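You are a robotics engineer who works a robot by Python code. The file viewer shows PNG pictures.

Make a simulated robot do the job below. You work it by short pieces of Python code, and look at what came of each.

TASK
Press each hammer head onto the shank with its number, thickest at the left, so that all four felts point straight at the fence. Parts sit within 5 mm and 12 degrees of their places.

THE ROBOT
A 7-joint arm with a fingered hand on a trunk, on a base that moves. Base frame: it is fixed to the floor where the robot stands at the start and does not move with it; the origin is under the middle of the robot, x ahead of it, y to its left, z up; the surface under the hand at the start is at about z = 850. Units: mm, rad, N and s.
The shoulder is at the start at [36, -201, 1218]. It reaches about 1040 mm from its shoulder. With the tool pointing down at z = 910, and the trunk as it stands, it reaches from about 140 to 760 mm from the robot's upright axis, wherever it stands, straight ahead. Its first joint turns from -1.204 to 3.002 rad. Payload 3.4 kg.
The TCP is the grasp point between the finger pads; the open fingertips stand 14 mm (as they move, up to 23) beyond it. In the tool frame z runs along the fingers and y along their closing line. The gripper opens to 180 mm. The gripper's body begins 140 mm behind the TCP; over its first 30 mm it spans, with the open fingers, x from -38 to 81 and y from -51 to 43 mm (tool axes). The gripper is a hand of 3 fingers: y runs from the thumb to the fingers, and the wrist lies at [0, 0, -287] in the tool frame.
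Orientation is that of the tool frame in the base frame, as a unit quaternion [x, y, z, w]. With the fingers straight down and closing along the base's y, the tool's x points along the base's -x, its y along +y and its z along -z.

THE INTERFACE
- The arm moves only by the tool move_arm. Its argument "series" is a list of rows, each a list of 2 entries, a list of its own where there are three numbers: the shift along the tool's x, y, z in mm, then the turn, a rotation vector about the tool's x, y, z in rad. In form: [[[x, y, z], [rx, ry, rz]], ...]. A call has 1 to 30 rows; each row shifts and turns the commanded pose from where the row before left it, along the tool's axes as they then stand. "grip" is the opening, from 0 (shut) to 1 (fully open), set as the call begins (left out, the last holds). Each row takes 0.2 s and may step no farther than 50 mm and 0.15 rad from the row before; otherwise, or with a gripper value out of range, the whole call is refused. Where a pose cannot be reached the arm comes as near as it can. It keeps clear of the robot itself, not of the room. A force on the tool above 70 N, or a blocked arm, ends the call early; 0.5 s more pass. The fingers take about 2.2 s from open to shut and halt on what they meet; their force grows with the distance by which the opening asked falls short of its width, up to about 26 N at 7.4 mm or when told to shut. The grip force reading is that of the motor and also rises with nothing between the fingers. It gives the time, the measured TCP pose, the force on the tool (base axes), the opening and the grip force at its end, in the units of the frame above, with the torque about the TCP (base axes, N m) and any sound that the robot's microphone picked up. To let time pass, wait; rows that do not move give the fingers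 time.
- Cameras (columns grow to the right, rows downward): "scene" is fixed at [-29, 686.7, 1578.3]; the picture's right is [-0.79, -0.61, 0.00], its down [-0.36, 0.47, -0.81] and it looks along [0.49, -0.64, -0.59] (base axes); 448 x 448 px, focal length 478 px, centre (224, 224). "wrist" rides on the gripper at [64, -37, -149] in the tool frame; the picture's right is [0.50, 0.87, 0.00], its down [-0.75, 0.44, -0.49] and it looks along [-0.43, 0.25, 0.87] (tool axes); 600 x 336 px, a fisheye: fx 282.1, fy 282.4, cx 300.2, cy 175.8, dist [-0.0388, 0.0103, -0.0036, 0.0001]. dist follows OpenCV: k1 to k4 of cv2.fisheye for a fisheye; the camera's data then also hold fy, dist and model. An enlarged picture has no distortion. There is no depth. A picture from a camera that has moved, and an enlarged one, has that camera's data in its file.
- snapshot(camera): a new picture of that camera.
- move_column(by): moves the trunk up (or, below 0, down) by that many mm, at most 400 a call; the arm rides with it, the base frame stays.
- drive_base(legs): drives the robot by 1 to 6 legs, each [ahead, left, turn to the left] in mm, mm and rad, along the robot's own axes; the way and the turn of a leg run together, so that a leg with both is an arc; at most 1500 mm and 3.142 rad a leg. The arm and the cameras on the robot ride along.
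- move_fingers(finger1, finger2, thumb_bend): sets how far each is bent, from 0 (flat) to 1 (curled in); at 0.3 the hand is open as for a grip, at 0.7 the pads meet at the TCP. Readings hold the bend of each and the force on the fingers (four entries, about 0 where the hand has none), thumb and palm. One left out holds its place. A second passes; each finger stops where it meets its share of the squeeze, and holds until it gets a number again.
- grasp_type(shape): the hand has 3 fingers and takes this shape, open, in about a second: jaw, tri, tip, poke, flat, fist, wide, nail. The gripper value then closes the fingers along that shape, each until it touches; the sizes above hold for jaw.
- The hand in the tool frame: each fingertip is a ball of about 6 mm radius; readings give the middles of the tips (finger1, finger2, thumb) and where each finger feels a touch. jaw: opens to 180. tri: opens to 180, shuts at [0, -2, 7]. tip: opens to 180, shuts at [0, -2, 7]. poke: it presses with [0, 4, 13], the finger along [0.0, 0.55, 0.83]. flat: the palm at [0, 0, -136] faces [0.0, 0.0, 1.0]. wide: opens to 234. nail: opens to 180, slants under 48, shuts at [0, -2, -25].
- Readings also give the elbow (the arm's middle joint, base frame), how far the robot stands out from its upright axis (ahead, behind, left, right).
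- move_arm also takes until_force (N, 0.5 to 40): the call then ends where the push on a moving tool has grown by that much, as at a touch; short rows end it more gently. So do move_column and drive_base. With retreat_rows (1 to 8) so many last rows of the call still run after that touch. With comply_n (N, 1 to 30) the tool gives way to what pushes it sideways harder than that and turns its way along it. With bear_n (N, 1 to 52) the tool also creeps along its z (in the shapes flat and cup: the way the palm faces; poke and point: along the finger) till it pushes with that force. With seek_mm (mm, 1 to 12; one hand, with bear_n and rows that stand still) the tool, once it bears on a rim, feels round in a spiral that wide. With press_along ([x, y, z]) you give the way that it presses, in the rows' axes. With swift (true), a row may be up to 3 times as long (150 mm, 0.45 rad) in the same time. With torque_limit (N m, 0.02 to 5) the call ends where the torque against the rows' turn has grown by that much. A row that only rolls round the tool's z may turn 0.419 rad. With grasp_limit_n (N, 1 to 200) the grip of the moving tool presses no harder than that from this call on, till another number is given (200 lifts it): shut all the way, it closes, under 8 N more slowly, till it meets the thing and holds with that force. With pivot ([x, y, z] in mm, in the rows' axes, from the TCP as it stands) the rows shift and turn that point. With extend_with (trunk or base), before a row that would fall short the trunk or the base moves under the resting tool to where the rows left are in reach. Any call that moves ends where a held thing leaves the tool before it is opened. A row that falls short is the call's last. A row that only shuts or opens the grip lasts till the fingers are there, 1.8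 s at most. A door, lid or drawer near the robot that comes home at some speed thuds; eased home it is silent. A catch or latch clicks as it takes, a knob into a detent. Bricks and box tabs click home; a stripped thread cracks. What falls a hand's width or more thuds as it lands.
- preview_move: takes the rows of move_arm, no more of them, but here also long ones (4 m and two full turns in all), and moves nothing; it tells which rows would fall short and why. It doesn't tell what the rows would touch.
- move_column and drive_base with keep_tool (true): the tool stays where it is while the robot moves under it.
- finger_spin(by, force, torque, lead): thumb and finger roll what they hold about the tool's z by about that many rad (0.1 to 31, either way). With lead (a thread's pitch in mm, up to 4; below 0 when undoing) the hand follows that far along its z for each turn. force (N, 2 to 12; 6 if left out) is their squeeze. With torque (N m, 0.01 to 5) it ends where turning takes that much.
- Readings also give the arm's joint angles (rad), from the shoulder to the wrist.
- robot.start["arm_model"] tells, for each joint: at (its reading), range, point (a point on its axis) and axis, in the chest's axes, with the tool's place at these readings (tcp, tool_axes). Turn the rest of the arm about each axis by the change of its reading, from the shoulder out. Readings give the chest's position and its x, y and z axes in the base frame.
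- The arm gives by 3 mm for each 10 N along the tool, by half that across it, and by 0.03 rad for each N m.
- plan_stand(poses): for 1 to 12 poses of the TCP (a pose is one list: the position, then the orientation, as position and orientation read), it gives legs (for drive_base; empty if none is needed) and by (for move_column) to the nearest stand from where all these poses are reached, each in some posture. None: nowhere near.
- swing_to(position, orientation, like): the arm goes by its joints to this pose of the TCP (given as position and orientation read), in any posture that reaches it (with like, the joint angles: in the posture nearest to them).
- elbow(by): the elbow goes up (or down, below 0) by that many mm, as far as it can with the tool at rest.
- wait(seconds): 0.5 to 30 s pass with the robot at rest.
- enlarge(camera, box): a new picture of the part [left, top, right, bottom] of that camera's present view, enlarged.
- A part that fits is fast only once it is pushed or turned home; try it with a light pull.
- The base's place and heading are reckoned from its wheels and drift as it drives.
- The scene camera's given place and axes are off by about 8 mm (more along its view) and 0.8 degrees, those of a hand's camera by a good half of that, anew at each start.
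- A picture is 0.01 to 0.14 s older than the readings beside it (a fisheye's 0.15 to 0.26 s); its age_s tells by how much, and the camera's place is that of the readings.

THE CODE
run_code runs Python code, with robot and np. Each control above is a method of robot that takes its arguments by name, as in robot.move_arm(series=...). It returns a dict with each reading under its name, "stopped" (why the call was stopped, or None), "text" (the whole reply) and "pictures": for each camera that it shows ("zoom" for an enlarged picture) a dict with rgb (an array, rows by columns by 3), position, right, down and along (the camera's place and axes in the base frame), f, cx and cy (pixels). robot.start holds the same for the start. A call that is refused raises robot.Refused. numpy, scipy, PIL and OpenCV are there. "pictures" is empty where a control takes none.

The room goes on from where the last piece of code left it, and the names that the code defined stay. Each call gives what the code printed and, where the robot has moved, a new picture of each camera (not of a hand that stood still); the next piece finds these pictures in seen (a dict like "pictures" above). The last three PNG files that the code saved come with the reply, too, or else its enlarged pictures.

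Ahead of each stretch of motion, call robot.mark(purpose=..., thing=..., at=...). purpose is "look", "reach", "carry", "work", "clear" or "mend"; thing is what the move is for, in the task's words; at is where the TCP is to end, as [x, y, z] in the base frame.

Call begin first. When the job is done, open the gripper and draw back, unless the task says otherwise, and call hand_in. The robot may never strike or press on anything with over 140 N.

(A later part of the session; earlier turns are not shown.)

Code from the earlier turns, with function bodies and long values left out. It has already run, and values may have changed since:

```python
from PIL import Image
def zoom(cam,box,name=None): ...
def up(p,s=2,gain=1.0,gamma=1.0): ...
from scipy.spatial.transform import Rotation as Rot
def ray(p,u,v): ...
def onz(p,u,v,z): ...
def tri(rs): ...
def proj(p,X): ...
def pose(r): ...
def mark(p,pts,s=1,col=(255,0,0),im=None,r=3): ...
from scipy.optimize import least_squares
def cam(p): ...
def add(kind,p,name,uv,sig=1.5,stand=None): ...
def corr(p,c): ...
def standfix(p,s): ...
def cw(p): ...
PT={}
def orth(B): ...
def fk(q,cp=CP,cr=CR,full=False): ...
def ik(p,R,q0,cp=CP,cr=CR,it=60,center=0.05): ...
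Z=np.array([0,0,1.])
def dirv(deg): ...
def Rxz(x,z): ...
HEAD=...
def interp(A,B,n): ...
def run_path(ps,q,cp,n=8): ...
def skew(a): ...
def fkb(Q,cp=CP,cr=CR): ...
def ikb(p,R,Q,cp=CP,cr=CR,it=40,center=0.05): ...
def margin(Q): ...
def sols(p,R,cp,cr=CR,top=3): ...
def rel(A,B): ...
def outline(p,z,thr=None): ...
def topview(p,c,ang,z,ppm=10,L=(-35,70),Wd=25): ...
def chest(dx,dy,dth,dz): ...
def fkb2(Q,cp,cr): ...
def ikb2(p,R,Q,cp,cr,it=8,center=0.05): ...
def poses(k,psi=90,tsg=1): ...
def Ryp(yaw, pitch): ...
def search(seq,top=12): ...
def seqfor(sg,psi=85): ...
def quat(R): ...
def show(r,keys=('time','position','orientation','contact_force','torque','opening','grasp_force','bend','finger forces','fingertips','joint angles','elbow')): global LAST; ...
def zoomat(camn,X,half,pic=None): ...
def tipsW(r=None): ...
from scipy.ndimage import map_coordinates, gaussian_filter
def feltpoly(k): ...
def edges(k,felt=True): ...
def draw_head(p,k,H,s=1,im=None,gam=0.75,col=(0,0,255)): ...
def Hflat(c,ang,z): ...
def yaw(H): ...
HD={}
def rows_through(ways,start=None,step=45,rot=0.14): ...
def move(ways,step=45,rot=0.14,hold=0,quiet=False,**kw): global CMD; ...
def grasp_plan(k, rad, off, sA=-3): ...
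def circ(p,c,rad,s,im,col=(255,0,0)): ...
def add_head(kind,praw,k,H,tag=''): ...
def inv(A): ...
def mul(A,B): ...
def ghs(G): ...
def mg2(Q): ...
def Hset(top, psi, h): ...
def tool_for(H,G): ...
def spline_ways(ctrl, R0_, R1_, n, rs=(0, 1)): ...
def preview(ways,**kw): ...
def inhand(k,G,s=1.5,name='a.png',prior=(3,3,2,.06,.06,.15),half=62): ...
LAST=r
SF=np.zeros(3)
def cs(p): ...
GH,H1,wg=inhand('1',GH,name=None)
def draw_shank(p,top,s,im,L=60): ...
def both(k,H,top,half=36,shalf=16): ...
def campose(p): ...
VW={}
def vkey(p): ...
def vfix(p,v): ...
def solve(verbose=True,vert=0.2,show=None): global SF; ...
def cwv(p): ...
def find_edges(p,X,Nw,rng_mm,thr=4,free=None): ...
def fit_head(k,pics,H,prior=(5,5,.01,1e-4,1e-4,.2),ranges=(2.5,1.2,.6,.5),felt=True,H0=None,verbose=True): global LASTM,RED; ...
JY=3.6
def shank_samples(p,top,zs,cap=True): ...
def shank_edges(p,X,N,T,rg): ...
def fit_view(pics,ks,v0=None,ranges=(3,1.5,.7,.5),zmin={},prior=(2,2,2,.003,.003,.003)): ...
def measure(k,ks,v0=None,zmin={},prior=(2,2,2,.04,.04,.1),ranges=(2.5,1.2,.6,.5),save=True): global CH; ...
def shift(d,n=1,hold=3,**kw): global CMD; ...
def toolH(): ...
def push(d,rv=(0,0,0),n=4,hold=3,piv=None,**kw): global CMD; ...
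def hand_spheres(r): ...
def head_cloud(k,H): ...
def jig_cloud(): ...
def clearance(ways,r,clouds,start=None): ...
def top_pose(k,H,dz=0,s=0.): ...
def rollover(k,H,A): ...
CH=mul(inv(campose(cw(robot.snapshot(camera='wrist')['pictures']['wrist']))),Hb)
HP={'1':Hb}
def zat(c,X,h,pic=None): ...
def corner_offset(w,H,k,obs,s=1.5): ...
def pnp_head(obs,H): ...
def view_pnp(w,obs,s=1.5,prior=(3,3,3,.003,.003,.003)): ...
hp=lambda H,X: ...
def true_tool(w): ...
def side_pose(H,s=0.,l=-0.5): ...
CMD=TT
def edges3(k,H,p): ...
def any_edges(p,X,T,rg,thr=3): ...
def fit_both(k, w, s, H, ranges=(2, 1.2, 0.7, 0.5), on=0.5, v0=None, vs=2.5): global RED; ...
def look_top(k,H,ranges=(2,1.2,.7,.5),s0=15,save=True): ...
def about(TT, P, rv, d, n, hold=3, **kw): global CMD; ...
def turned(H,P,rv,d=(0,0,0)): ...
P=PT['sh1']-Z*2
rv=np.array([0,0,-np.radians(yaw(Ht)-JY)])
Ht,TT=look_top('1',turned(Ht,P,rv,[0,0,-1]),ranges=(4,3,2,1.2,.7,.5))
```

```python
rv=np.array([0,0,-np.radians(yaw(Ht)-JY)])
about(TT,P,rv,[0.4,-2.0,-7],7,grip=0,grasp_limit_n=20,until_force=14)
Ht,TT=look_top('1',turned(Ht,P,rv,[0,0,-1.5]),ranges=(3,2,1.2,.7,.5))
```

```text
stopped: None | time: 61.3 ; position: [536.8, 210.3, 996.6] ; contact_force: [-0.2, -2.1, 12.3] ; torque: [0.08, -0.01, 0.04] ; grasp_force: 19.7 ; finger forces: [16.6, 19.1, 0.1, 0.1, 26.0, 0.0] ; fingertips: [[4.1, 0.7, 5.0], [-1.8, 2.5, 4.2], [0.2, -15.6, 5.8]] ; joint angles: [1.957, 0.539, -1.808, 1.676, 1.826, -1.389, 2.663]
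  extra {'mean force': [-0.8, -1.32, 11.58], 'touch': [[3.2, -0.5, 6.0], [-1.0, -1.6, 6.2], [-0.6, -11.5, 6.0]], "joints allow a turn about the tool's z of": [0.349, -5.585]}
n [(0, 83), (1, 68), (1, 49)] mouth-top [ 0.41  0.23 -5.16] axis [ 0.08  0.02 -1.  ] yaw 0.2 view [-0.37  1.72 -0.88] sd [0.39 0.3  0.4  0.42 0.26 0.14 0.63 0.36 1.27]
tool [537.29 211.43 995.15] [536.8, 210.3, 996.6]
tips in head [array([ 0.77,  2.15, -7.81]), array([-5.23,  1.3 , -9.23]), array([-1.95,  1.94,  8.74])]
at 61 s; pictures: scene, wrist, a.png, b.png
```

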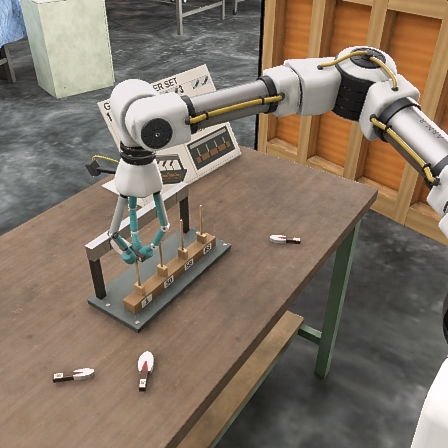

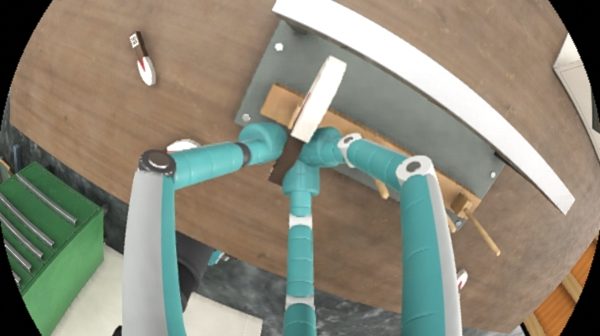

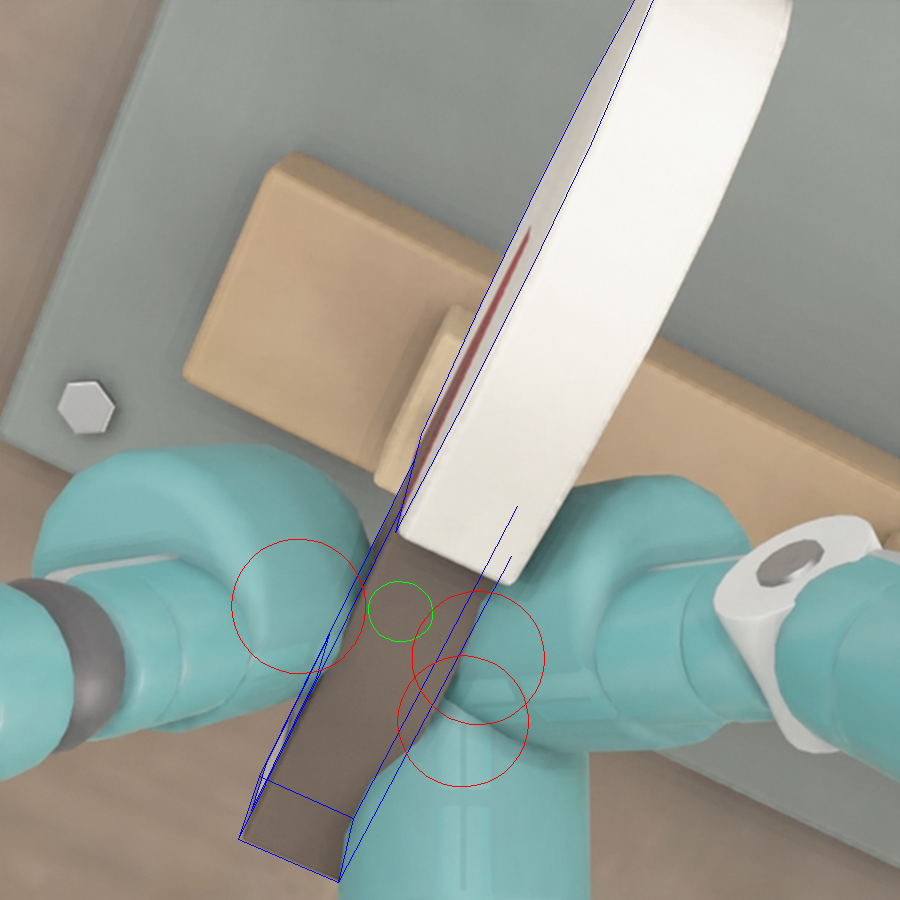

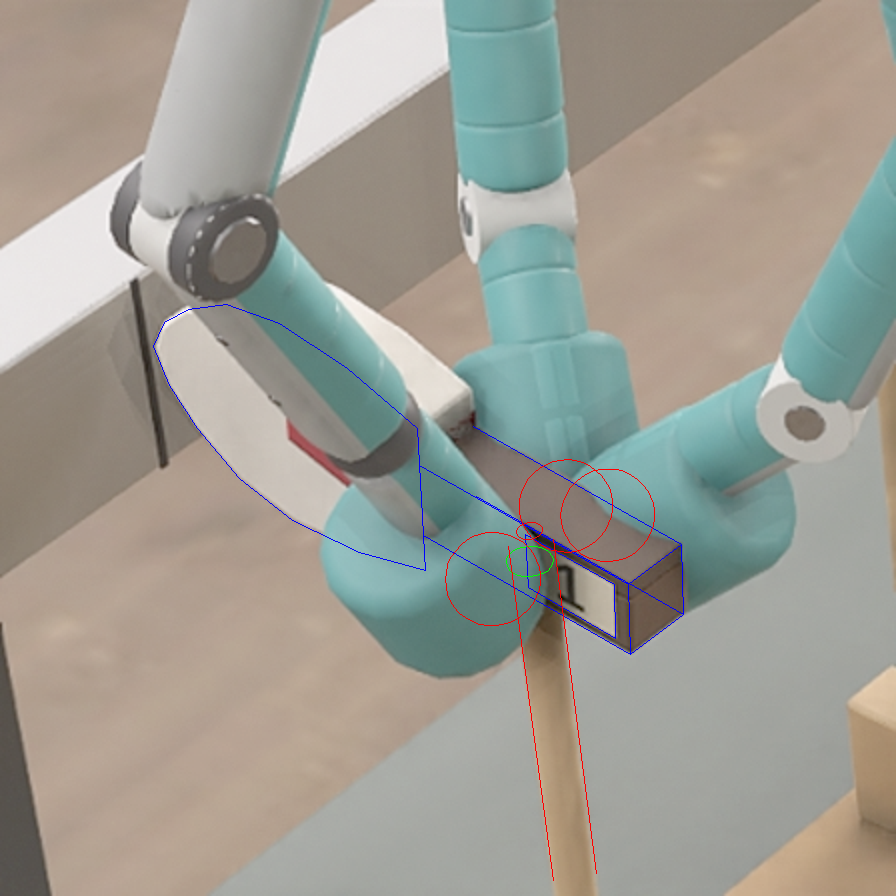

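```python
r=robot.move_arm(series=[[[0,0,-1.8],[0,0,0]]]*2+[[[0,0,0],[0,0,0]]]*2,grip=0.21); show(r,('time','position','contact_force','opening','fingertips'))
Ht,TT=look_top('1',Ht,save=False)
def press_pose(k,R,h,r=25.,depth=5.):
    pad=np.array([0,-(r+2.8),15.]); return PT['sh'+k]+Z*(12-depth+h)-R@pad,R
Rp=Ryp(JY,0); B=press_pose('1',Rp,2.5); CMD=TT
ways=spline_ways([TT[0],np.r_[TT[0][:2],B[0][2]+3],np.r_[TT[0][:2],B[0][2]+3],B[0]],TT[1],Rp,5)
clearance(ways,25,{'head':head_cloud('1',Ht),'jig':jig_cloud()})
```

```text
stopped: None | time: 62.7 ; position: [536.2, 210.6, 995.1] ; contact_force: [-0.6, 0.7, 0.3] ; opening: 39.8 ; fingertips: [[22.0, 12.8, 7.9], [-22.8, 12.6, 7.4], [-0.3, -25.7, 6.9]]
  extra {'mean force': [0.2, -0.35, 0.59], "joints allow a turn about the tool's z of": [0.349, -5.585]}
n [(0, 48), (1, 108), (1, 58)] mouth-top [ 0.44  0.24 -5.02] axis [ 0.08  0.01 -1.  ] yaw 0.4 view [-0.96  1.33 -0.7 ] sd [0.39 0.31 0.41 0.39 0.3  0.21 0.74 0.36 1.48]
tool [537.11 211.82 993.53] [536.2, 210.6, 995.1]
tips in head [array([ 17.25,   8.23, -20.66]), array([-27.38,   6.15, -17.22]), array([-2.06,  4.16, 19.23])]
head [6, 7, 8, 5, 0]
jig [9, 12, 15, 12, 7]
table [126, 138, 145, 148, 148]
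at 63 s; pictures: scene, wrist, 194_zoom.png, 195_zoom.png
```

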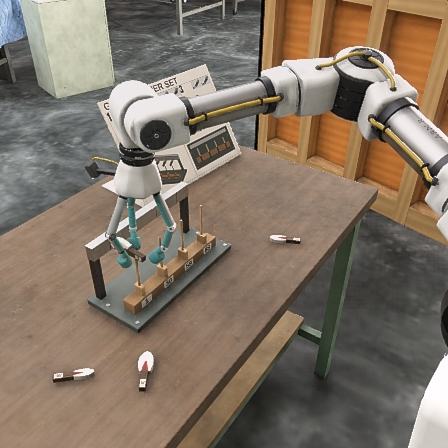

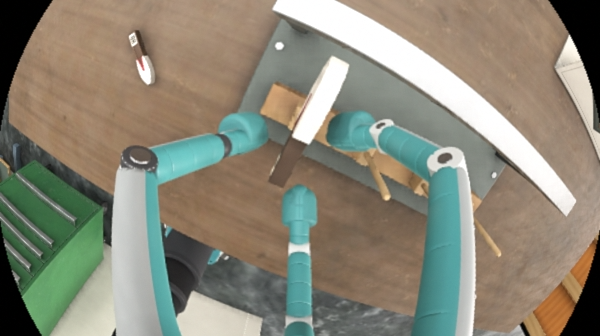

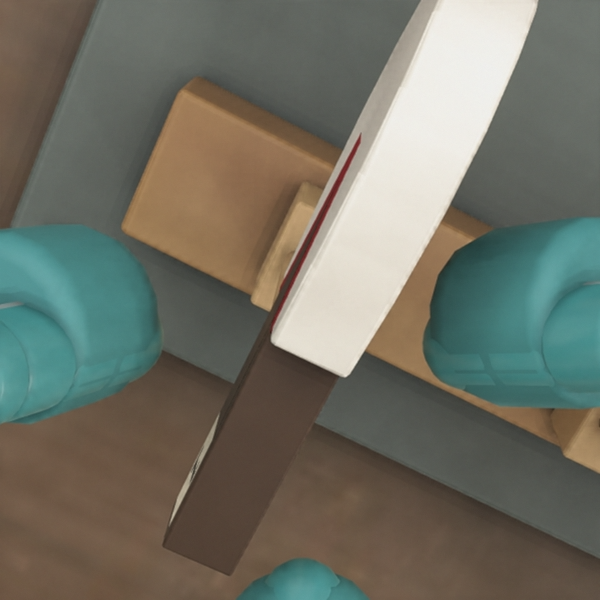

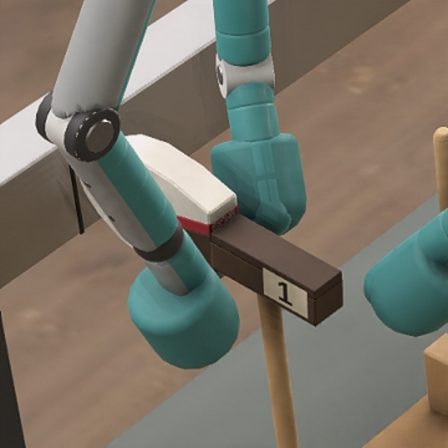

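```python
B=press_pose('1',Rp,3.5); CMD=TT
ways=spline_ways([TT[0],np.r_[TT[0][:2],B[0][2]+4],np.r_[TT[0][:2],B[0][2]+4],B[0]],TT[1],Rp,5)
robot.mark(purpose='work',thing='hammer head 1',at=[float(x) for x in B[0]-Z*7])
r=move(ways,hold=3); print(B[0])
Ht,TT=look_top('1',Ht)
```

```text
stopped: None | time: 64.5 ; position: [541.4, 188.5, 1019.0] ; orientation: [1.0, 0.028, 0.001, -0.001] ; contact_force: [0.2, -0.1, -0.5] ; torque: [-0.02, 0.0, 0.0] ; opening: 38.7 ; grasp_force: 0.0 ; bend: [0.62, 0.62, 0.61] ; finger forces: [0.0, 0.0, 0.1, 0.0, 0.0, 0.0] ; fingertips: [[22.0, 12.8, 7.9], [-21.8, 13.3, 6.7], [-0.3, -25.7, 6.9]] ; joint angles: [1.958, 0.503, -1.803, 1.581, 1.857, -1.503, 2.545] ; elbow: [272.1, -63.3, 1322.1]
  extra {'mean force': [0.24, 0.18, 0.29], "joints allow a turn about the tool's z of": [0.524, -5.585]}
[ 542.01  190.95 1017.22]
n [(0, 68), (1, 114), (1, 97)] mouth-top [ 0.29  0.32 -5.08] axis [ 0.07  0.02 -1.  ] yaw 0.1 view [-0.38  1.29 -2.97] sd [0.39 0.3  0.4  0.32 0.21 0.14 0.75 0.36 1.78]
tool [ 540.79  190.12 1014.72] [541.4, 188.5, 1019.0]
tips in head [array([ 21.8 , -13.2 , -41.48]), array([-21.79, -17.64, -41.68]), array([ -0.15, -15.31,  -2.83])]
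at 65 s; pictures: scene, wrist, a.png, b.png
```

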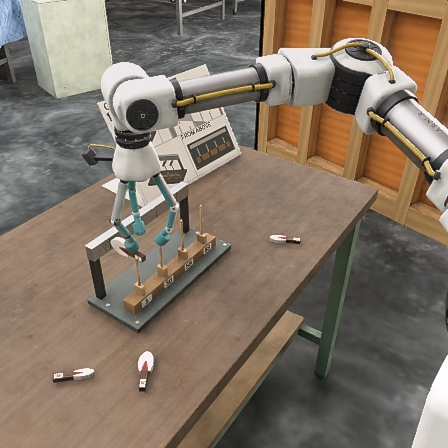

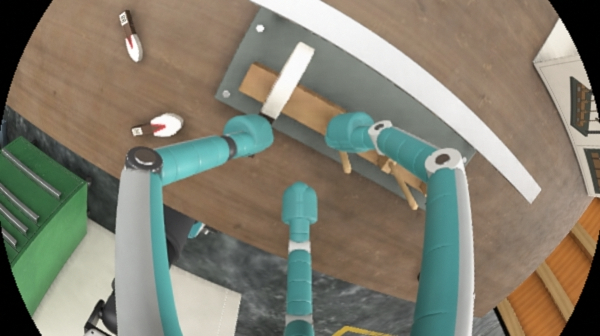

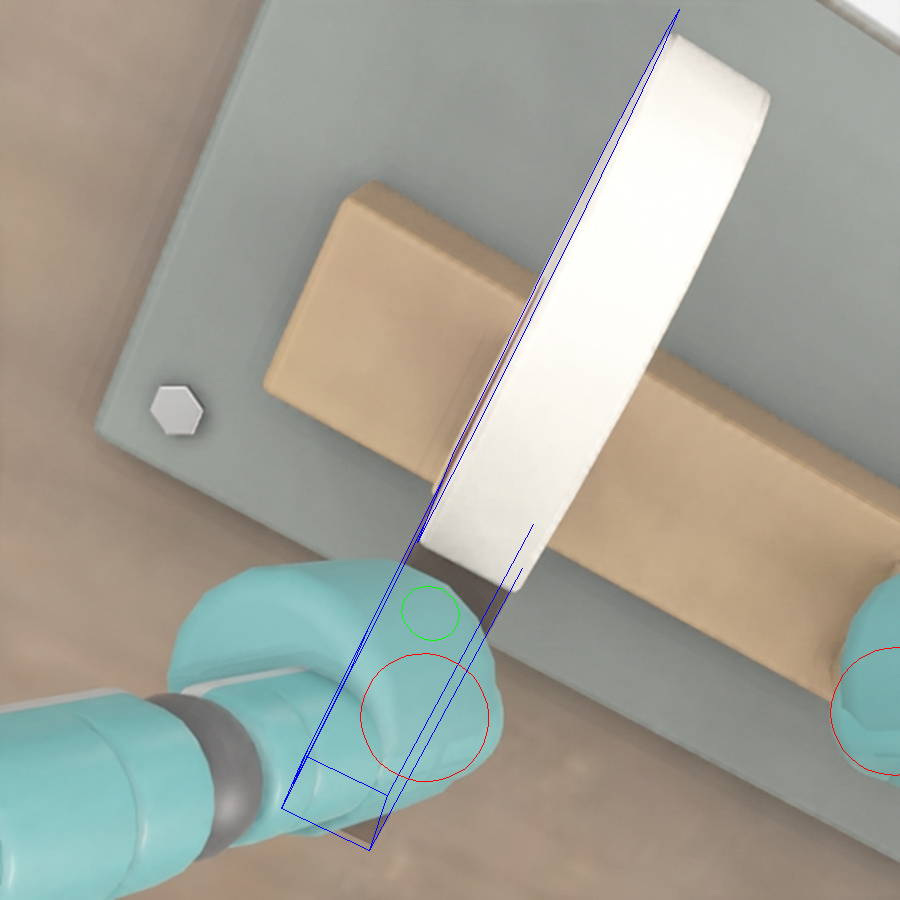

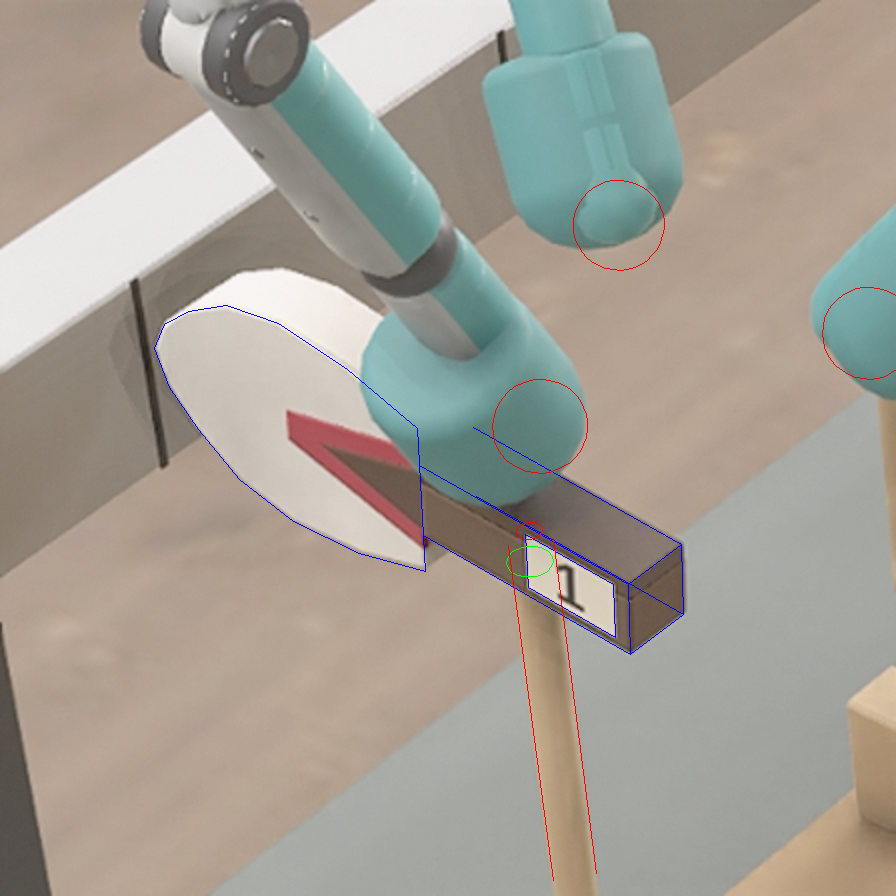

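```python
r=robot.move_arm(series=[[[0,0,1.5],[0,0,0]]]*10+[[[0,0,0],[0,0,0]]]*2,until_force=16); show(r,('time','position','contact_force','torque','finger forces','fingertips'))
Ht,TT=look_top('1',(Ht[0]-Z*1.0,Ht[1]))
```

```text
stopped: None | time: 67.4 ; position: [543.0, 189.6, 1008.9] ; contact_force: [0.7, -0.9, 10.2] ; torque: [0.29, 0.04, 0.0] ; finger forces: [0.1, 0.0, 0.0, 0.0, 10.5, 0.1] ; fingertips: [[22.0, 12.8, 7.9], [-21.8, 13.3, 6.7], [0.1, -24.9, 8.4]]
  extra {'mean force': [0.86, 0.06, 13.06], 'touch': [None, None, [-1.9, -26.6, 14.8]], "joints allow a turn about the tool's z of": [0.524, -5.585], 'heard': 'snap'}
n [(0, 45), (1, 55), (1, 53)] mouth-top [ 0.69  0.03 -6.98] axis [ 0.08 -0.06 -0.99] yaw 0.4 view [-0.54  2.68 -0.69] sd [0.4  0.32 0.43 0.51 0.32 0.17 1.2  0.4  1.99]
tool [ 541.98  192.54 1008.12] [543.0, 189.6, 1008.9]
tips in head [array([ 22.22,  -5.27, -39.93]), array([-21.37,  -9.75, -40.15]), array([ 0.87, -9.17, -2.11])]
at 67 s; pictures: scene, wrist, a.png, b.png
```

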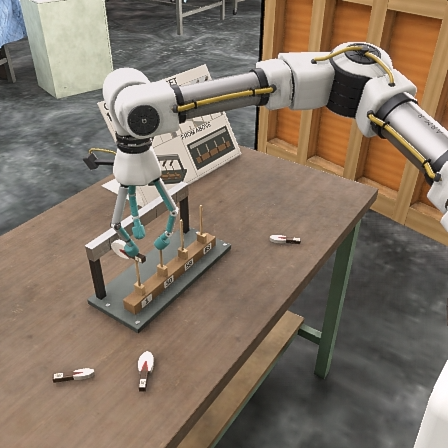

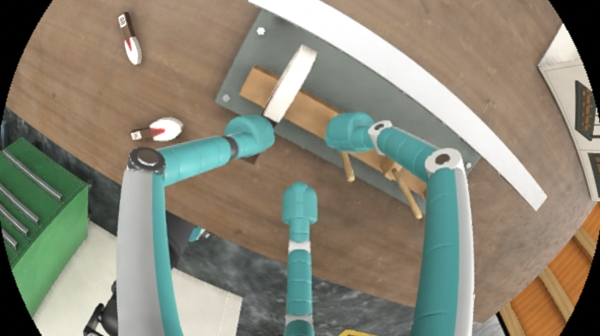

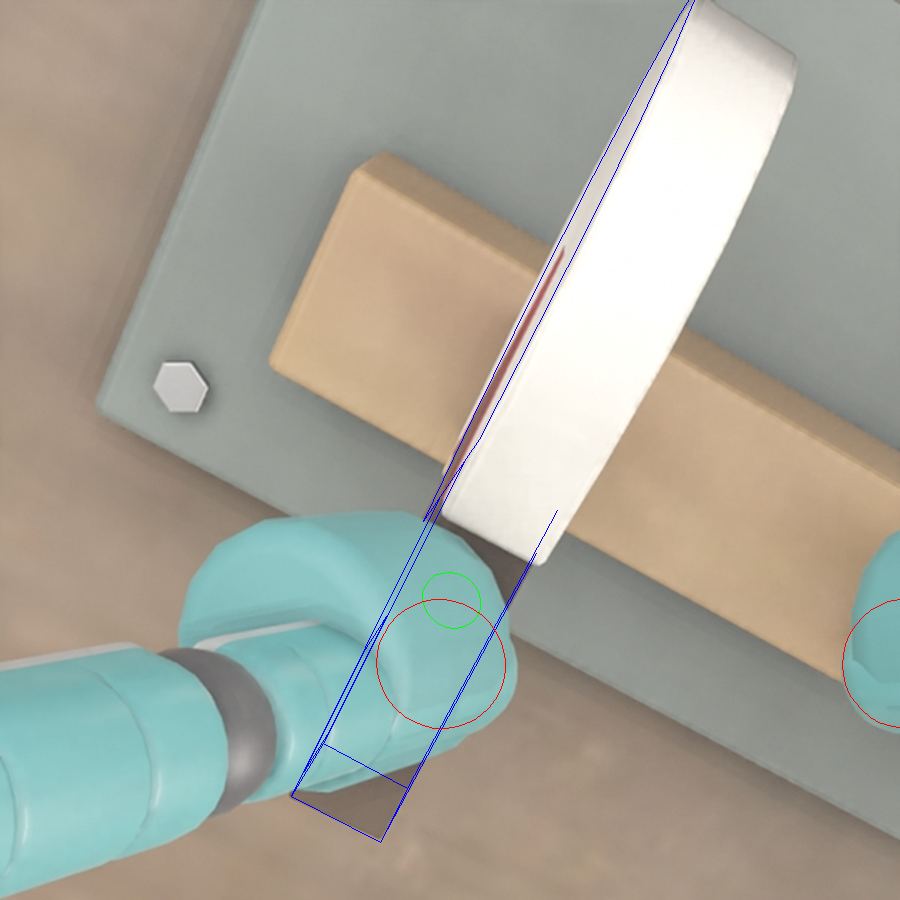

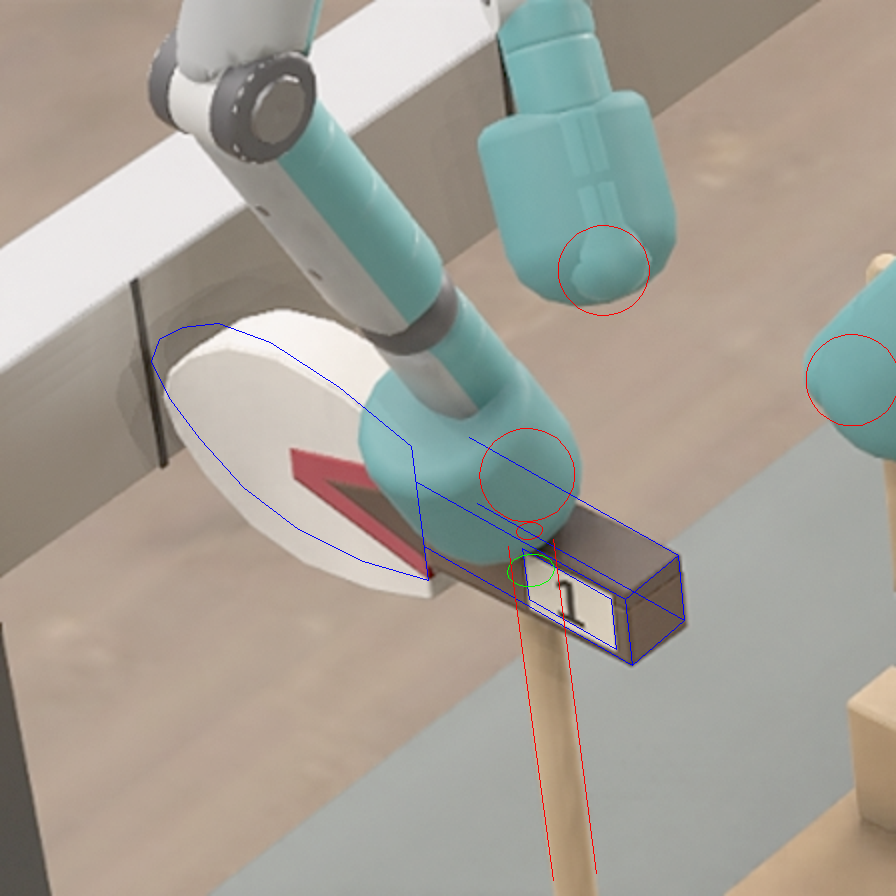

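```python
def seated(k,depth=9.,psi=0.): return Hset(PT['sh'+k],psi,-depth)
print(LAST['text'])
Ht,TT=look_top('1',seated('1',8.3),ranges=(2.5,2,1.2,.7,.5))
```

```text
time: 67.4
position: [543.0, 189.6, 1008.9]
orientation: [1.0, 0.029, 0.002, -0.007]
contact_force: [0.7, -0.9, 10.2]
mean force: [0.86, 0.06, 13.06]
torque: [0.29, 0.04, 0.0]
opening: 36.9
grasp_force: 0.0
shape: jaw
bend: [0.62, 0.62, 0.62]
finger forces: [0.1, 0.0, 0.0, 0.0, 10.5, 0.1]
fingertips: [[22.0, 12.8, 7.9], [-21.8, 13.3, 6.7], [0.1, -24.9, 8.4]]
touch: [-, -, [-1.9, -26.6, 14.8]]
joint angles: [1.939, 0.508, -1.803, 1.581, 1.845, -1.484, 2.541]
elbow: [272.2, -64.7, 1315.1]
joints allow a turn about the tool's z of: [0.524, -5.585]
trunk travel left (down, up): [-320.0, 223.0]
robot x, y, heading: [-97.5, 300.6, -0.004]
stands out: [725.0, 259.0, 241.0, 443.0]
chest position: [-79.7, 295.8, 1214.0]
chest axes: [[0.9984, -0.0039, -0.0568], [0.0041, 1.0, 0.003], [0.0567, -0.0033, 0.9984]]
heard: snap
n [(0, 75), (1, 110), (1, 91)] mouth-top [ 0.14  0.47 -8.97] axis [-0.01  0.04 -1.  ] yaw -0.2 view [ 0.02  2.46 -0.85] sd [0.37 0.29 0.38 0.35 0.17 0.12 0.67 0.33 1.31]
tool [ 542.53  192.32 1007.96] [543.0, 189.6, 1008.9]
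tips in head [array([ 22.46, -12.76, -39.02]), array([-21.35, -13.56, -39.41]), array([  0.64, -11.18,  -1.3 ])]
at 67 s; pictures: a.png, b.png
```

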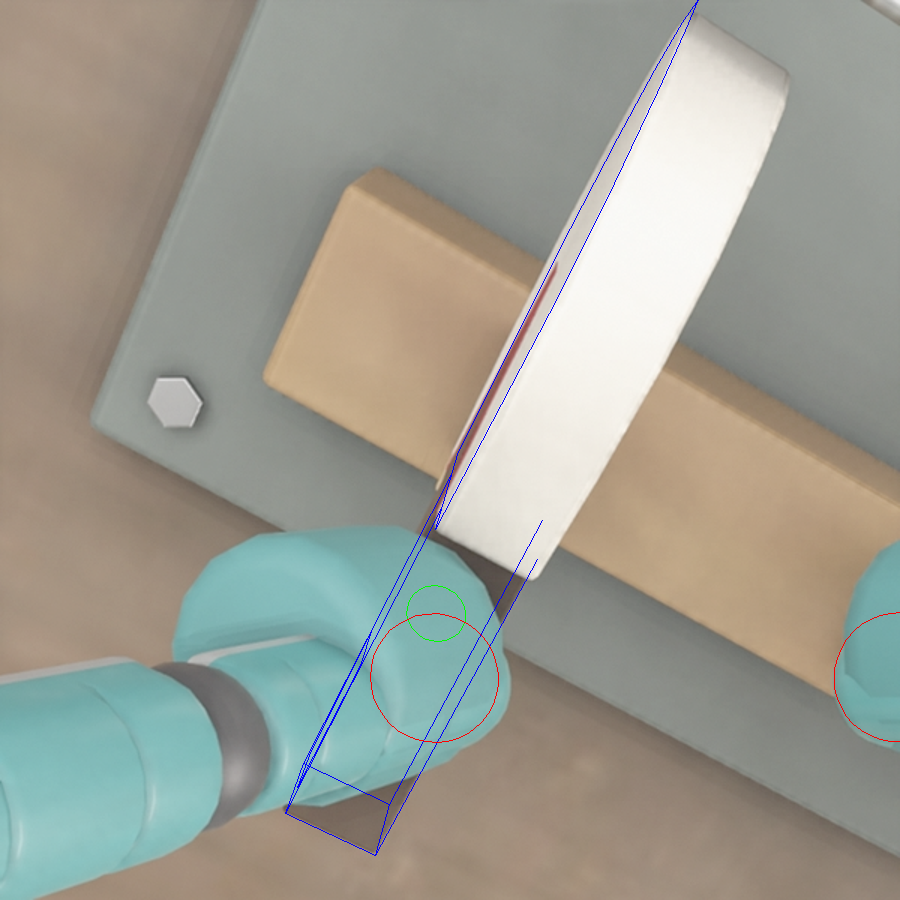

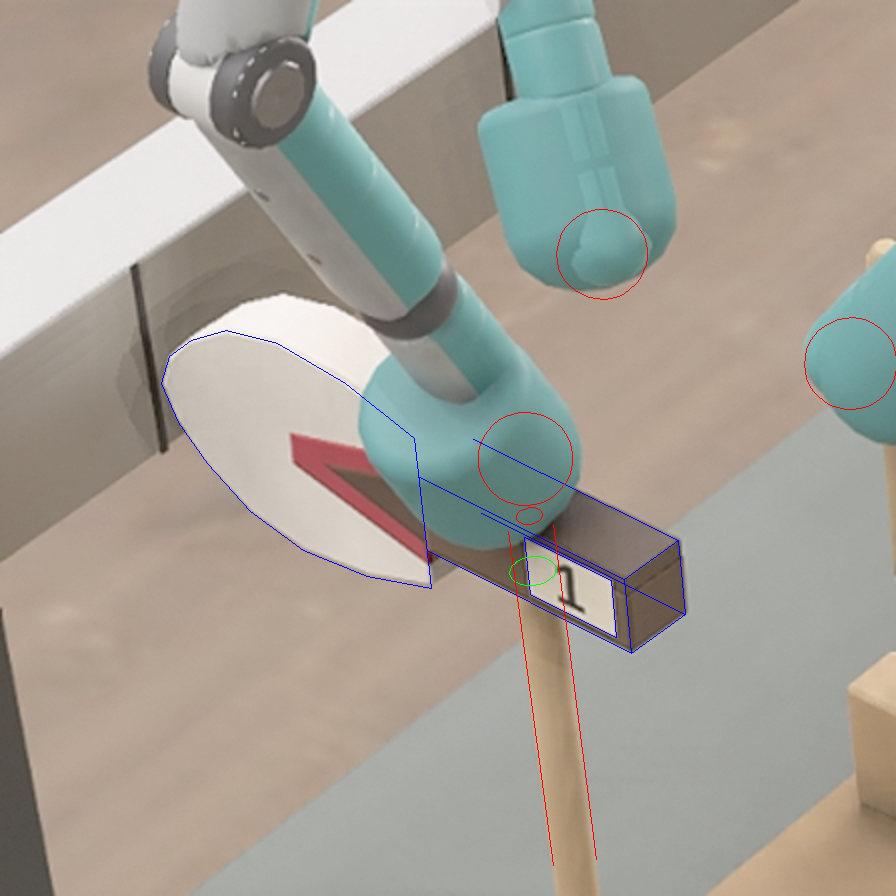

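```python
HP['1']=Ht
def flat_guess(k):
    c,a_=HEAD[k]; return Hflat(c+np.array([SF[0],SF[1],0])-dirv(a_)*1.5,a_,855.)
for k in('30','88'):
    H=flat_guess(k); s=zat('scene',H[0]+15*H[1][:,0],26); w=zat('wrist',H[0]+15*H[1][:,0],30)
    H=fit_head(k,[cs(s)],H,ranges=(5,3,2,1,.6)); Hw=fit_head(k,[cw(w)],H,ranges=(5,3,2,1,.6)); print(k,H[0],yaw(H),Hw[0],yaw(Hw)); HD[k]=H
    M=Image.new('RGB',(1272,672)); M.paste(draw_head(cs(s),k,H,1.5),(0,0)); M.paste(draw_head(cw(w),k,Hw,1),(672,0)); M.save('a.png' if k=='30' else 'b.png')
def chestnow(): return np.array(LAST['chest position']),orth(np.array(LAST['chest axes']).T)
def pick_pose(k,H,z,g):
    c=H[0]+H[1][:,:2]@g['c']; return np.array([c[0],c[1],z]),Ryp(yaw(H)+g['ang'],0)
g30=grasp_plan('30',7,0.5,2); print(g30)
Pa=pick_pose('30',HD['30'],985,g30); print(Pa[0])
cp,cr=chestnow(); qn=np.array(LAST['joint angles'])
up_=(np.array(LAST['position'])+np.array([-15,10,55]),pose(LAST)[1])
qu=ikb(*up_,qn[None],cp,cr,it=20,center=0)[0][0]
q,err,_=ikb(*Pa,np.array([[1.85,.45,-1.85,1.9,1.7,-1.45,-2.2]]),cp,cr,it=30); q=q[0]; print(qu,q,err)
pp,Rr,pts,_=fkb(qu+(q-qu)*np.linspace(0,1,9)[:,None],cp,cr); print(np.c_[pp,Rr[:,:,2]].round(2))
clearance([(a,b) for a,b in zip(pp,Rr)][1:],30,{'head':head_cloud('1',HP['1']),'jig':jig_cloud()},(pp[0],Rr[0]))
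```

```text
fit 30 n [187] rms 0.05 dx [ 2.81 -1.   -0.  ] [-0.    0.   -0.15] sd [0.06 0.04 0.01 0.01 0.01 0.1 ]
fit 30 n [182] rms 0.084 dx [ 2.14 -1.6  -0.  ] [ 0.    0.   -0.02] sd [0.07 0.05 0.01 0.01 0.01 0.11]
30 [404.27 344.75 855.  ] -51.151629680933766 [404.37 342.08 855.  ] -51.169619166200384
fit 88 n [153] rms 0.097 dx [-0.49  1.11  0.  ] [-0.    0.    0.24] sd [0.07 0.04 0.01 0.01 0.01 0.12]
fit 88 n [158] rms 0.095 dx [ 3.38  2.5  -0.  ] [ 0.   -0.    0.29] sd [0.08 0.05 0.01 0.01 0.01 0.13]
88 [517.39 428.14 855.  ] -131.7609911435456 [517.   423.96 855.  ] -131.47054689089921
{'c': array([25.05, -4.05]), 'ang': np.float64(-8.778260390124272), 'r': np.float64(24.228887440887558), 'A': array([  2, -13]), 'B': array([ 44.33, -19.54]), 'T': array([28.82, 20.39])}
[416.83 322.7  985.  ]
[ 2.01  0.51 -1.76  1.59  1.91 -1.56  2.55] [ 1.93  0.39 -1.75  1.93  1.82 -1.42 -2.18] [0.]
[[ 528.    199.6  1063.9     0.      0.01   -1.  ]
 [ 517.69  216.74 1053.54    0.01    0.01   -1.  ]
 [ 506.35  233.47 1043.25    0.01    0.     -1.  ]
 [ 493.99  249.76 1033.06    0.01   -0.     -1.  ]
 [ 480.59  265.56 1023.02    0.01   -0.     -1.  ]
 [ 466.17  280.82 1013.15    0.01   -0.     -1.  ]
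 [ 450.72  295.47 1003.5     0.01   -0.     -1.  ]
 [ 434.27  309.46  994.1     0.     -0.     -1.  ]
 [ 416.83  322.7   985.     -0.     -0.     -1.  ]]
head [34, 33, 21, 22, 41, 39, 52, 91]
jig [46, 42, 28, 29, 54, 58, 68, 100]
table [186, 175, 165, 155, 145, 136, 126, 117]
at 67 s; pictures: a.png, b.png
```

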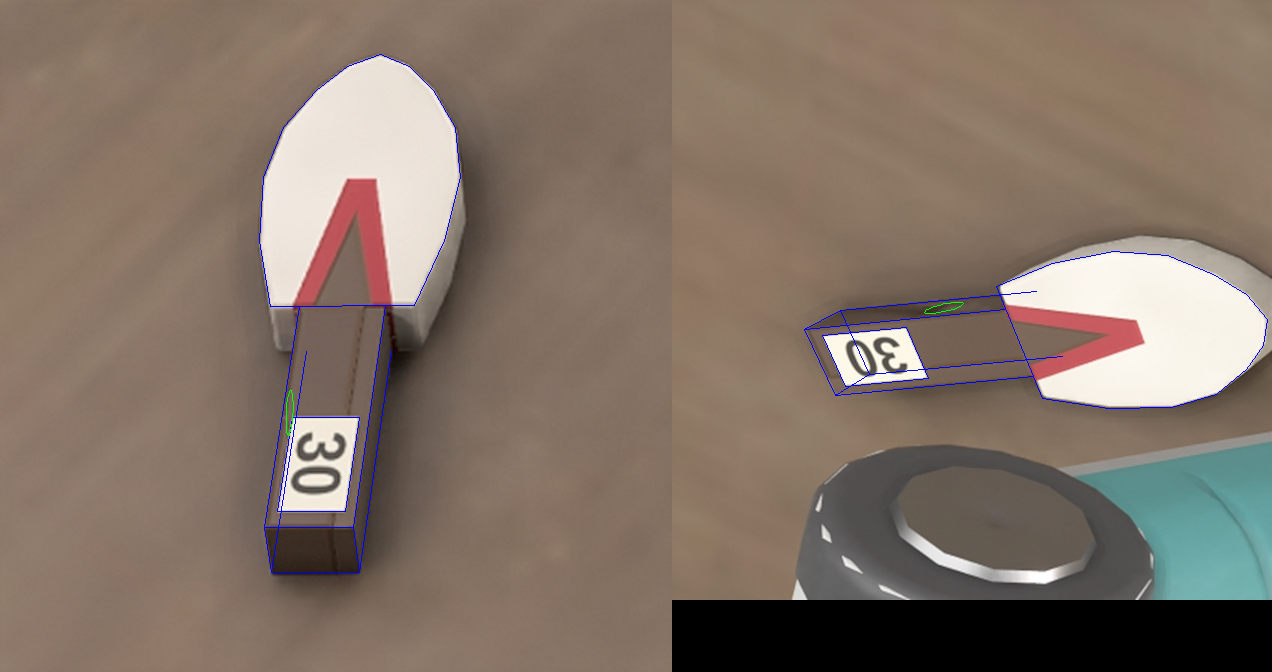

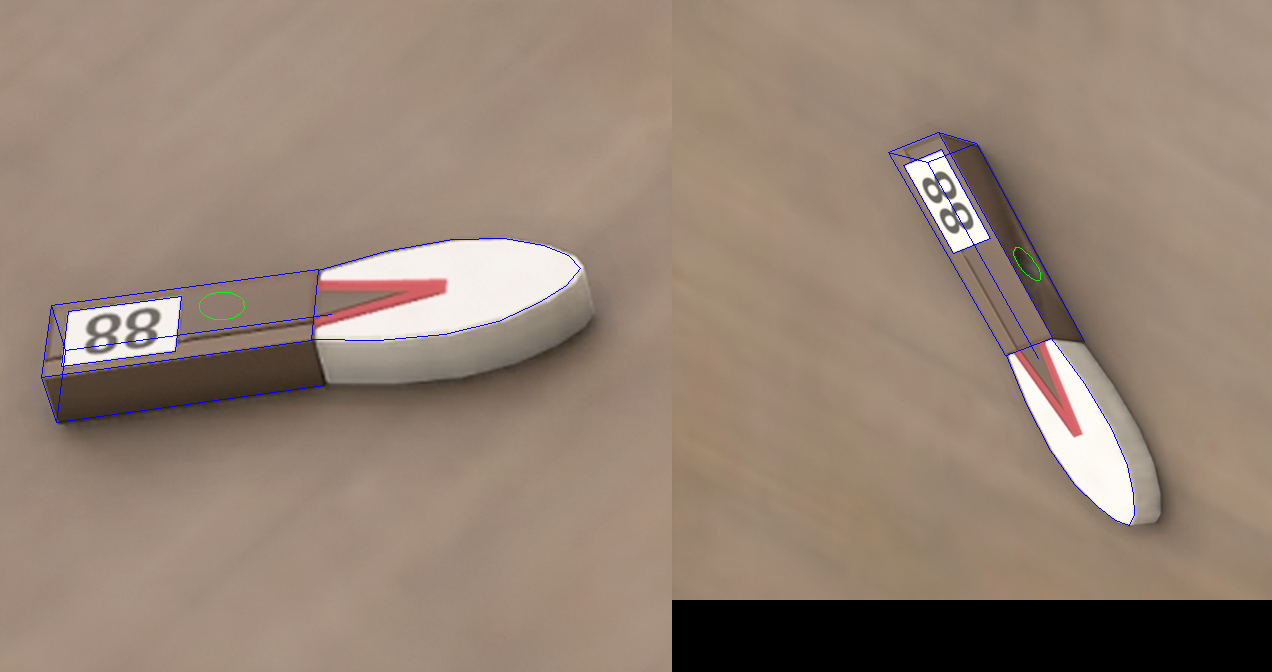

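```python
CMD=pose(LAST)
robot.mark(purpose='clear',thing='hammer head 1',at=[530,200,1080])
r=move([(CMD[0]+Z*18,CMD[1]),(CMD[0]+np.array([-4,3,45]),CMD[1]),(CMD[0]+np.array([-14,10,70]),CMD[1])],grip=0.31,quiet=True)
g30=grasp_plan('30',7,0.5,0); Pa=pick_pose('30',HD['30'],990,g30)
robot.mark(purpose='reach',thing='hammer head 30',at=[float(Pa[0][0]),float(Pa[0][1]),865.])
r=robot.swing_to(position=Pa[0].tolist(),orientation=quat(Pa[1]),like=q.tolist()); show(r); CMD=pose(r)
r=move([pick_pose('30',HD['30'],895,g30)],step=32,hold=2)
def look_flat(k):
    H=HD[k]; w=zat('wrist',H[0]+18*H[1][:,0],56); Hw=fit_head(k,[cw(w)],H,prior=(5,5,3,1e-4,1e-4,.2),ranges=(5,3,2,1,.6)); print(Hw[0],yaw(Hw))
    TTr=true_tool(w); im=draw_head(cw(w),k,Hw,1.2); im.save('a.png'); return Hw,TTr
Hw,TTr=look_flat('30'); print(TTr[0])
s=zat('scene',HP['1'][0]+14*HP['1'][1][:,0],26); H=fit_head('1',[cs(s)],HP['1'],prior=(.3,2,.3,.05,.1,.05)); print(H[0]+6*H[1][:,1]-PT['sh1'],H[1][:,1],yaw(H)-JY); draw_head(cs(s),'1',H,1.5).save('b.png')
```

```text
stopped: None | time: 74.3 ; position: [415.7, 323.9, 988.5] ; orientation: [0.863, -0.504, -0.001, 0.001] ; contact_force: [0.1, 0.5, 0.1] ; torque: [0.0, 0.01, 0.0] ; opening: 55.5 ; grasp_force: 0.1 ; bend: [0.58, 0.57, 0.58] ; finger forces: [0.0, 0.0, 0.0, 0.1, 0.0, 0.0] ; fingertips: [[29.7, 16.7, 8.1], [-29.8, 18.2, 7.2], [-0.2, -34.3, 7.2]] ; joint angles: [1.871, 0.386, -1.686, 1.923, 1.78, -1.477, -2.145] ; elbow: [294.5, -18.9, 1307.2]
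stopped: None | time: 75.4 ; position: [416.4, 323.4, 899.3] ; orientation: [0.866, -0.501, 0.0, -0.002] ; contact_force: [0.1, -0.4, -0.5] ; torque: [-0.01, -0.02, -0.01] ; opening: 55.5 ; grasp_force: 0.0 ; bend: [0.58, 0.57, 0.58] ; finger forces: [0.1, 0.2, 0.0, 0.0, 0.1, 0.0] ; fingertips: [[29.7, 16.7, 8.1], [-29.8, 18.2, 7.2], [-0.2, -34.3, 7.2]] ; joint angles: [1.737, 0.384, -1.787, 1.941, 1.602, -1.368, -2.124] ; elbow: [299.2, -17.7, 1254.1]
  extra {'mean force': [0.36, 0.12, -0.11], "joints allow a turn about the tool's z of": [5.061, -0.873]}
fit 30 n [184] rms 0.069 dx [-0.84 -2.11 -1.54] [0.   0.   0.01] sd [0.22 0.07 0.42 0.01 0.01 0.11]
[402.1  344.09 853.46] -51.14623454384776
[415.97 323.91 896.77]
fit 1 n [1] rms 0.006 dx [0.   0.25 0.01] [ 0.    0.39 -0.09] sd [0.3  1.09 0.3  2.85 5.04 2.79]
[ 0.14  0.48 -9.22] [-0.01  0.04 -1.  ] -0.5727807766862729
at 75 s; pictures: scene, wrist, a.png, b.png
```

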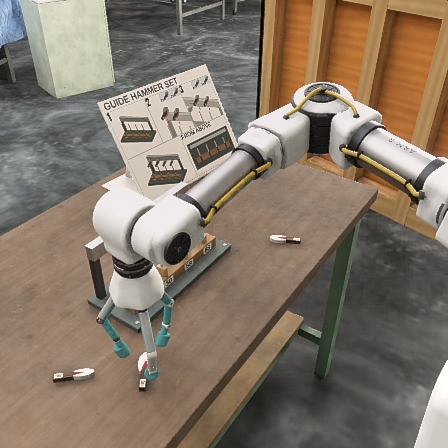

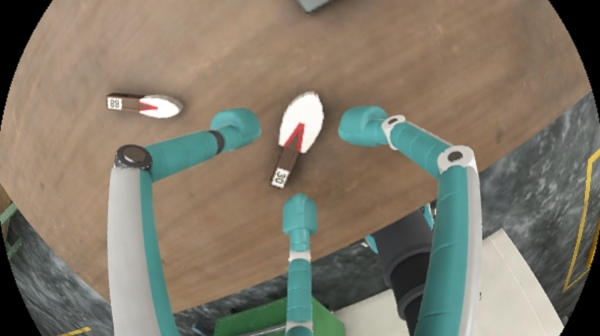

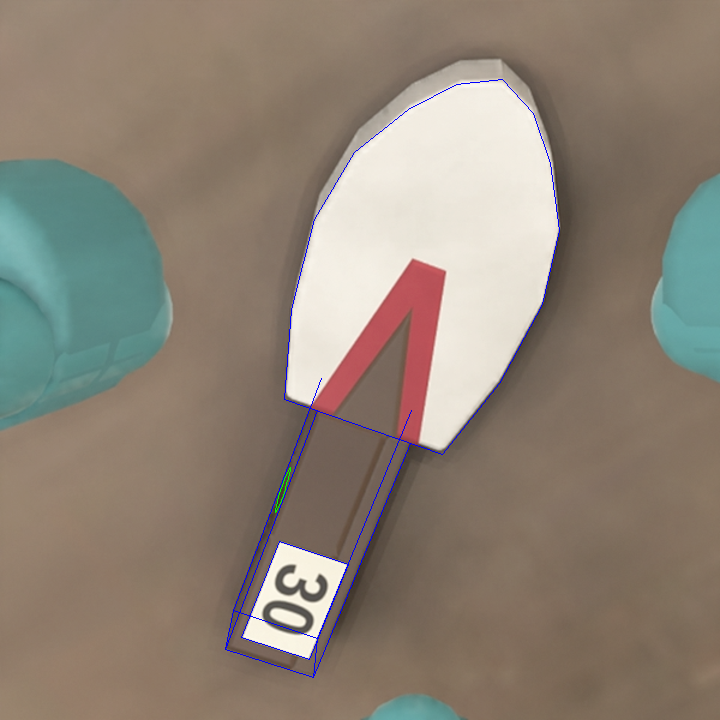

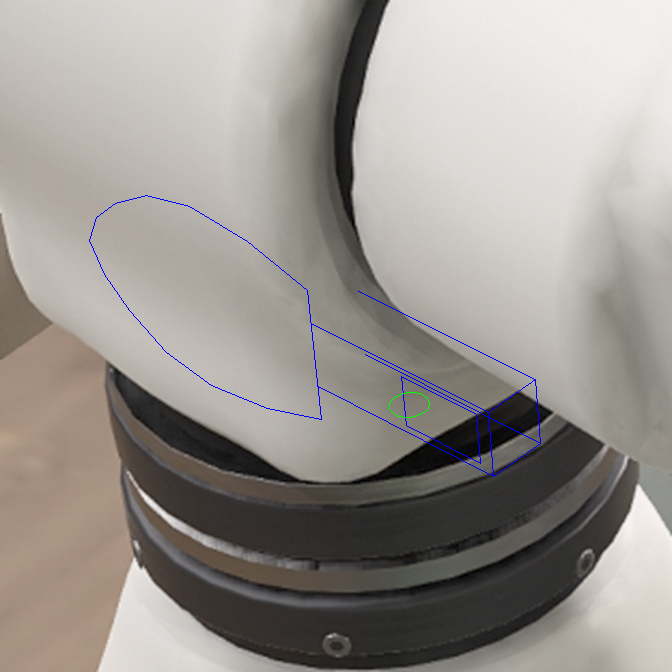

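```python
def pick(k,Hw,TTr,g,grip=0,lim=18):
    global CMD,GH,CH
    CMD=TTr; dz=Hw[0][2]-855
    move([pick_pose(k,Hw,871+max(dz,0),g)],step=14,quiet=True)
    r=move([pick_pose(k,Hw,858,g)],step=1.6,until_force=2.0)
    assert r['stopped']
    r=robot.move_arm(series=[[[0,0,-0.3],[0,0,0]]]+[[[0,0,0],[0,0,0]]]*5,grip=grip,grasp_limit_n=lim); show(r); CMD=pose(r)
    w=zat('wrist',Hw[0]+20*Hw[1][:,0],62); s=zat('scene',Hw[0]+20*Hw[1][:,0],24)
    H=fit_head(k,[cw(w)],Hw,prior=(5,5,2,.06,.06,.2),ranges=(5,3,2,1,.6,.5)); CH=mul(inv(campose(cw(w))),H); print(ghs(toolH()))
    draw_head(cw(w),k,H,1.5).save('a.png'); up(s,1.5).save('b.png')
pick('30',Hw,TTr,g30)
```

```text
stopped: stopped in row 8: the force on the tool changed by as much as was asked; the commanded pose now lies on the row's line, as far along as the tool got | time: 78.4 ; position: [413.6, 323.5, 865.4] ; orientation: [0.864, -0.504, -0.002, 0.001] ; contact_force: [-0.1, 0.9, 0.0] ; torque: [-0.05, 0.01, 0.03] ; opening: 55.9 ; grasp_force: 0.1 ; bend: [0.58, 0.57, 0.58] ; finger forces: [0.3, 0.0, 0.0, 0.0, 0.1, 0.1] ; fingertips: [[30.0, 17.3, 7.4], [-29.8, 18.2, 7.2], [-0.2, -34.3, 7.2]] ; joint angles: [1.696, 0.372, -1.831, 1.929, 1.557, -1.332, -2.11] ; elbow: [303.1, -14.4, 1241.6]
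  extra {'touch': [[31.5, 15.2, 15.1], None, None], "joints allow a turn about the tool's z of": [5.061, -0.873], 'stopped in row 8': "the force on the tool changed by as much as was asked; the commanded pose now lies on the row's line, as far along as the tool got"}
stopped: None | time: 81.0 ; position: [412.7, 323.7, 863.9] ; orientation: [0.864, -0.504, -0.002, 0.001] ; contact_force: [-0.9, -0.2, 0.6] ; torque: [0.02, 0.02, 0.01] ; opening: 19.3 ; grasp_force: 8.7 ; bend: [0.7, 0.73, 0.63] ; finger forces: [0.0, 19.6, 0.1, 0.1, 10.9, 0.0] ; fingertips: [[7.9, 5.1, 4.4], [4.5, 1.0, 3.7], [0.0, -18.1, 6.3]] ; joint angles: [1.696, 0.374, -1.831, 1.932, 1.555, -1.332, -2.107] ; elbow: [303.1, -14.4, 1241.6]
  extra {'mean force': [-0.23, -0.08, 0.49], 'touch': [None, [4.3, 0.1, 6.5], [1.2, -14.7, 5.8]], "joints allow a turn about the tool's z of": [5.061, -0.873]}
fit 30 n [14] rms 0.118 dx [-3.78  0.37  0.16] [ 0.11 -0.46 -3.46] sd [1.28 0.72 1.85 3.4  2.21 1.34]
origin [-27.36   0.67  10.46] f [ 0.99 -0.1  -0.01] l [-0.1  -0.99 -0.01] u [-0.01  0.01 -1.  ]
at 81 s; pictures: scene, wrist, a.png, b.png
```

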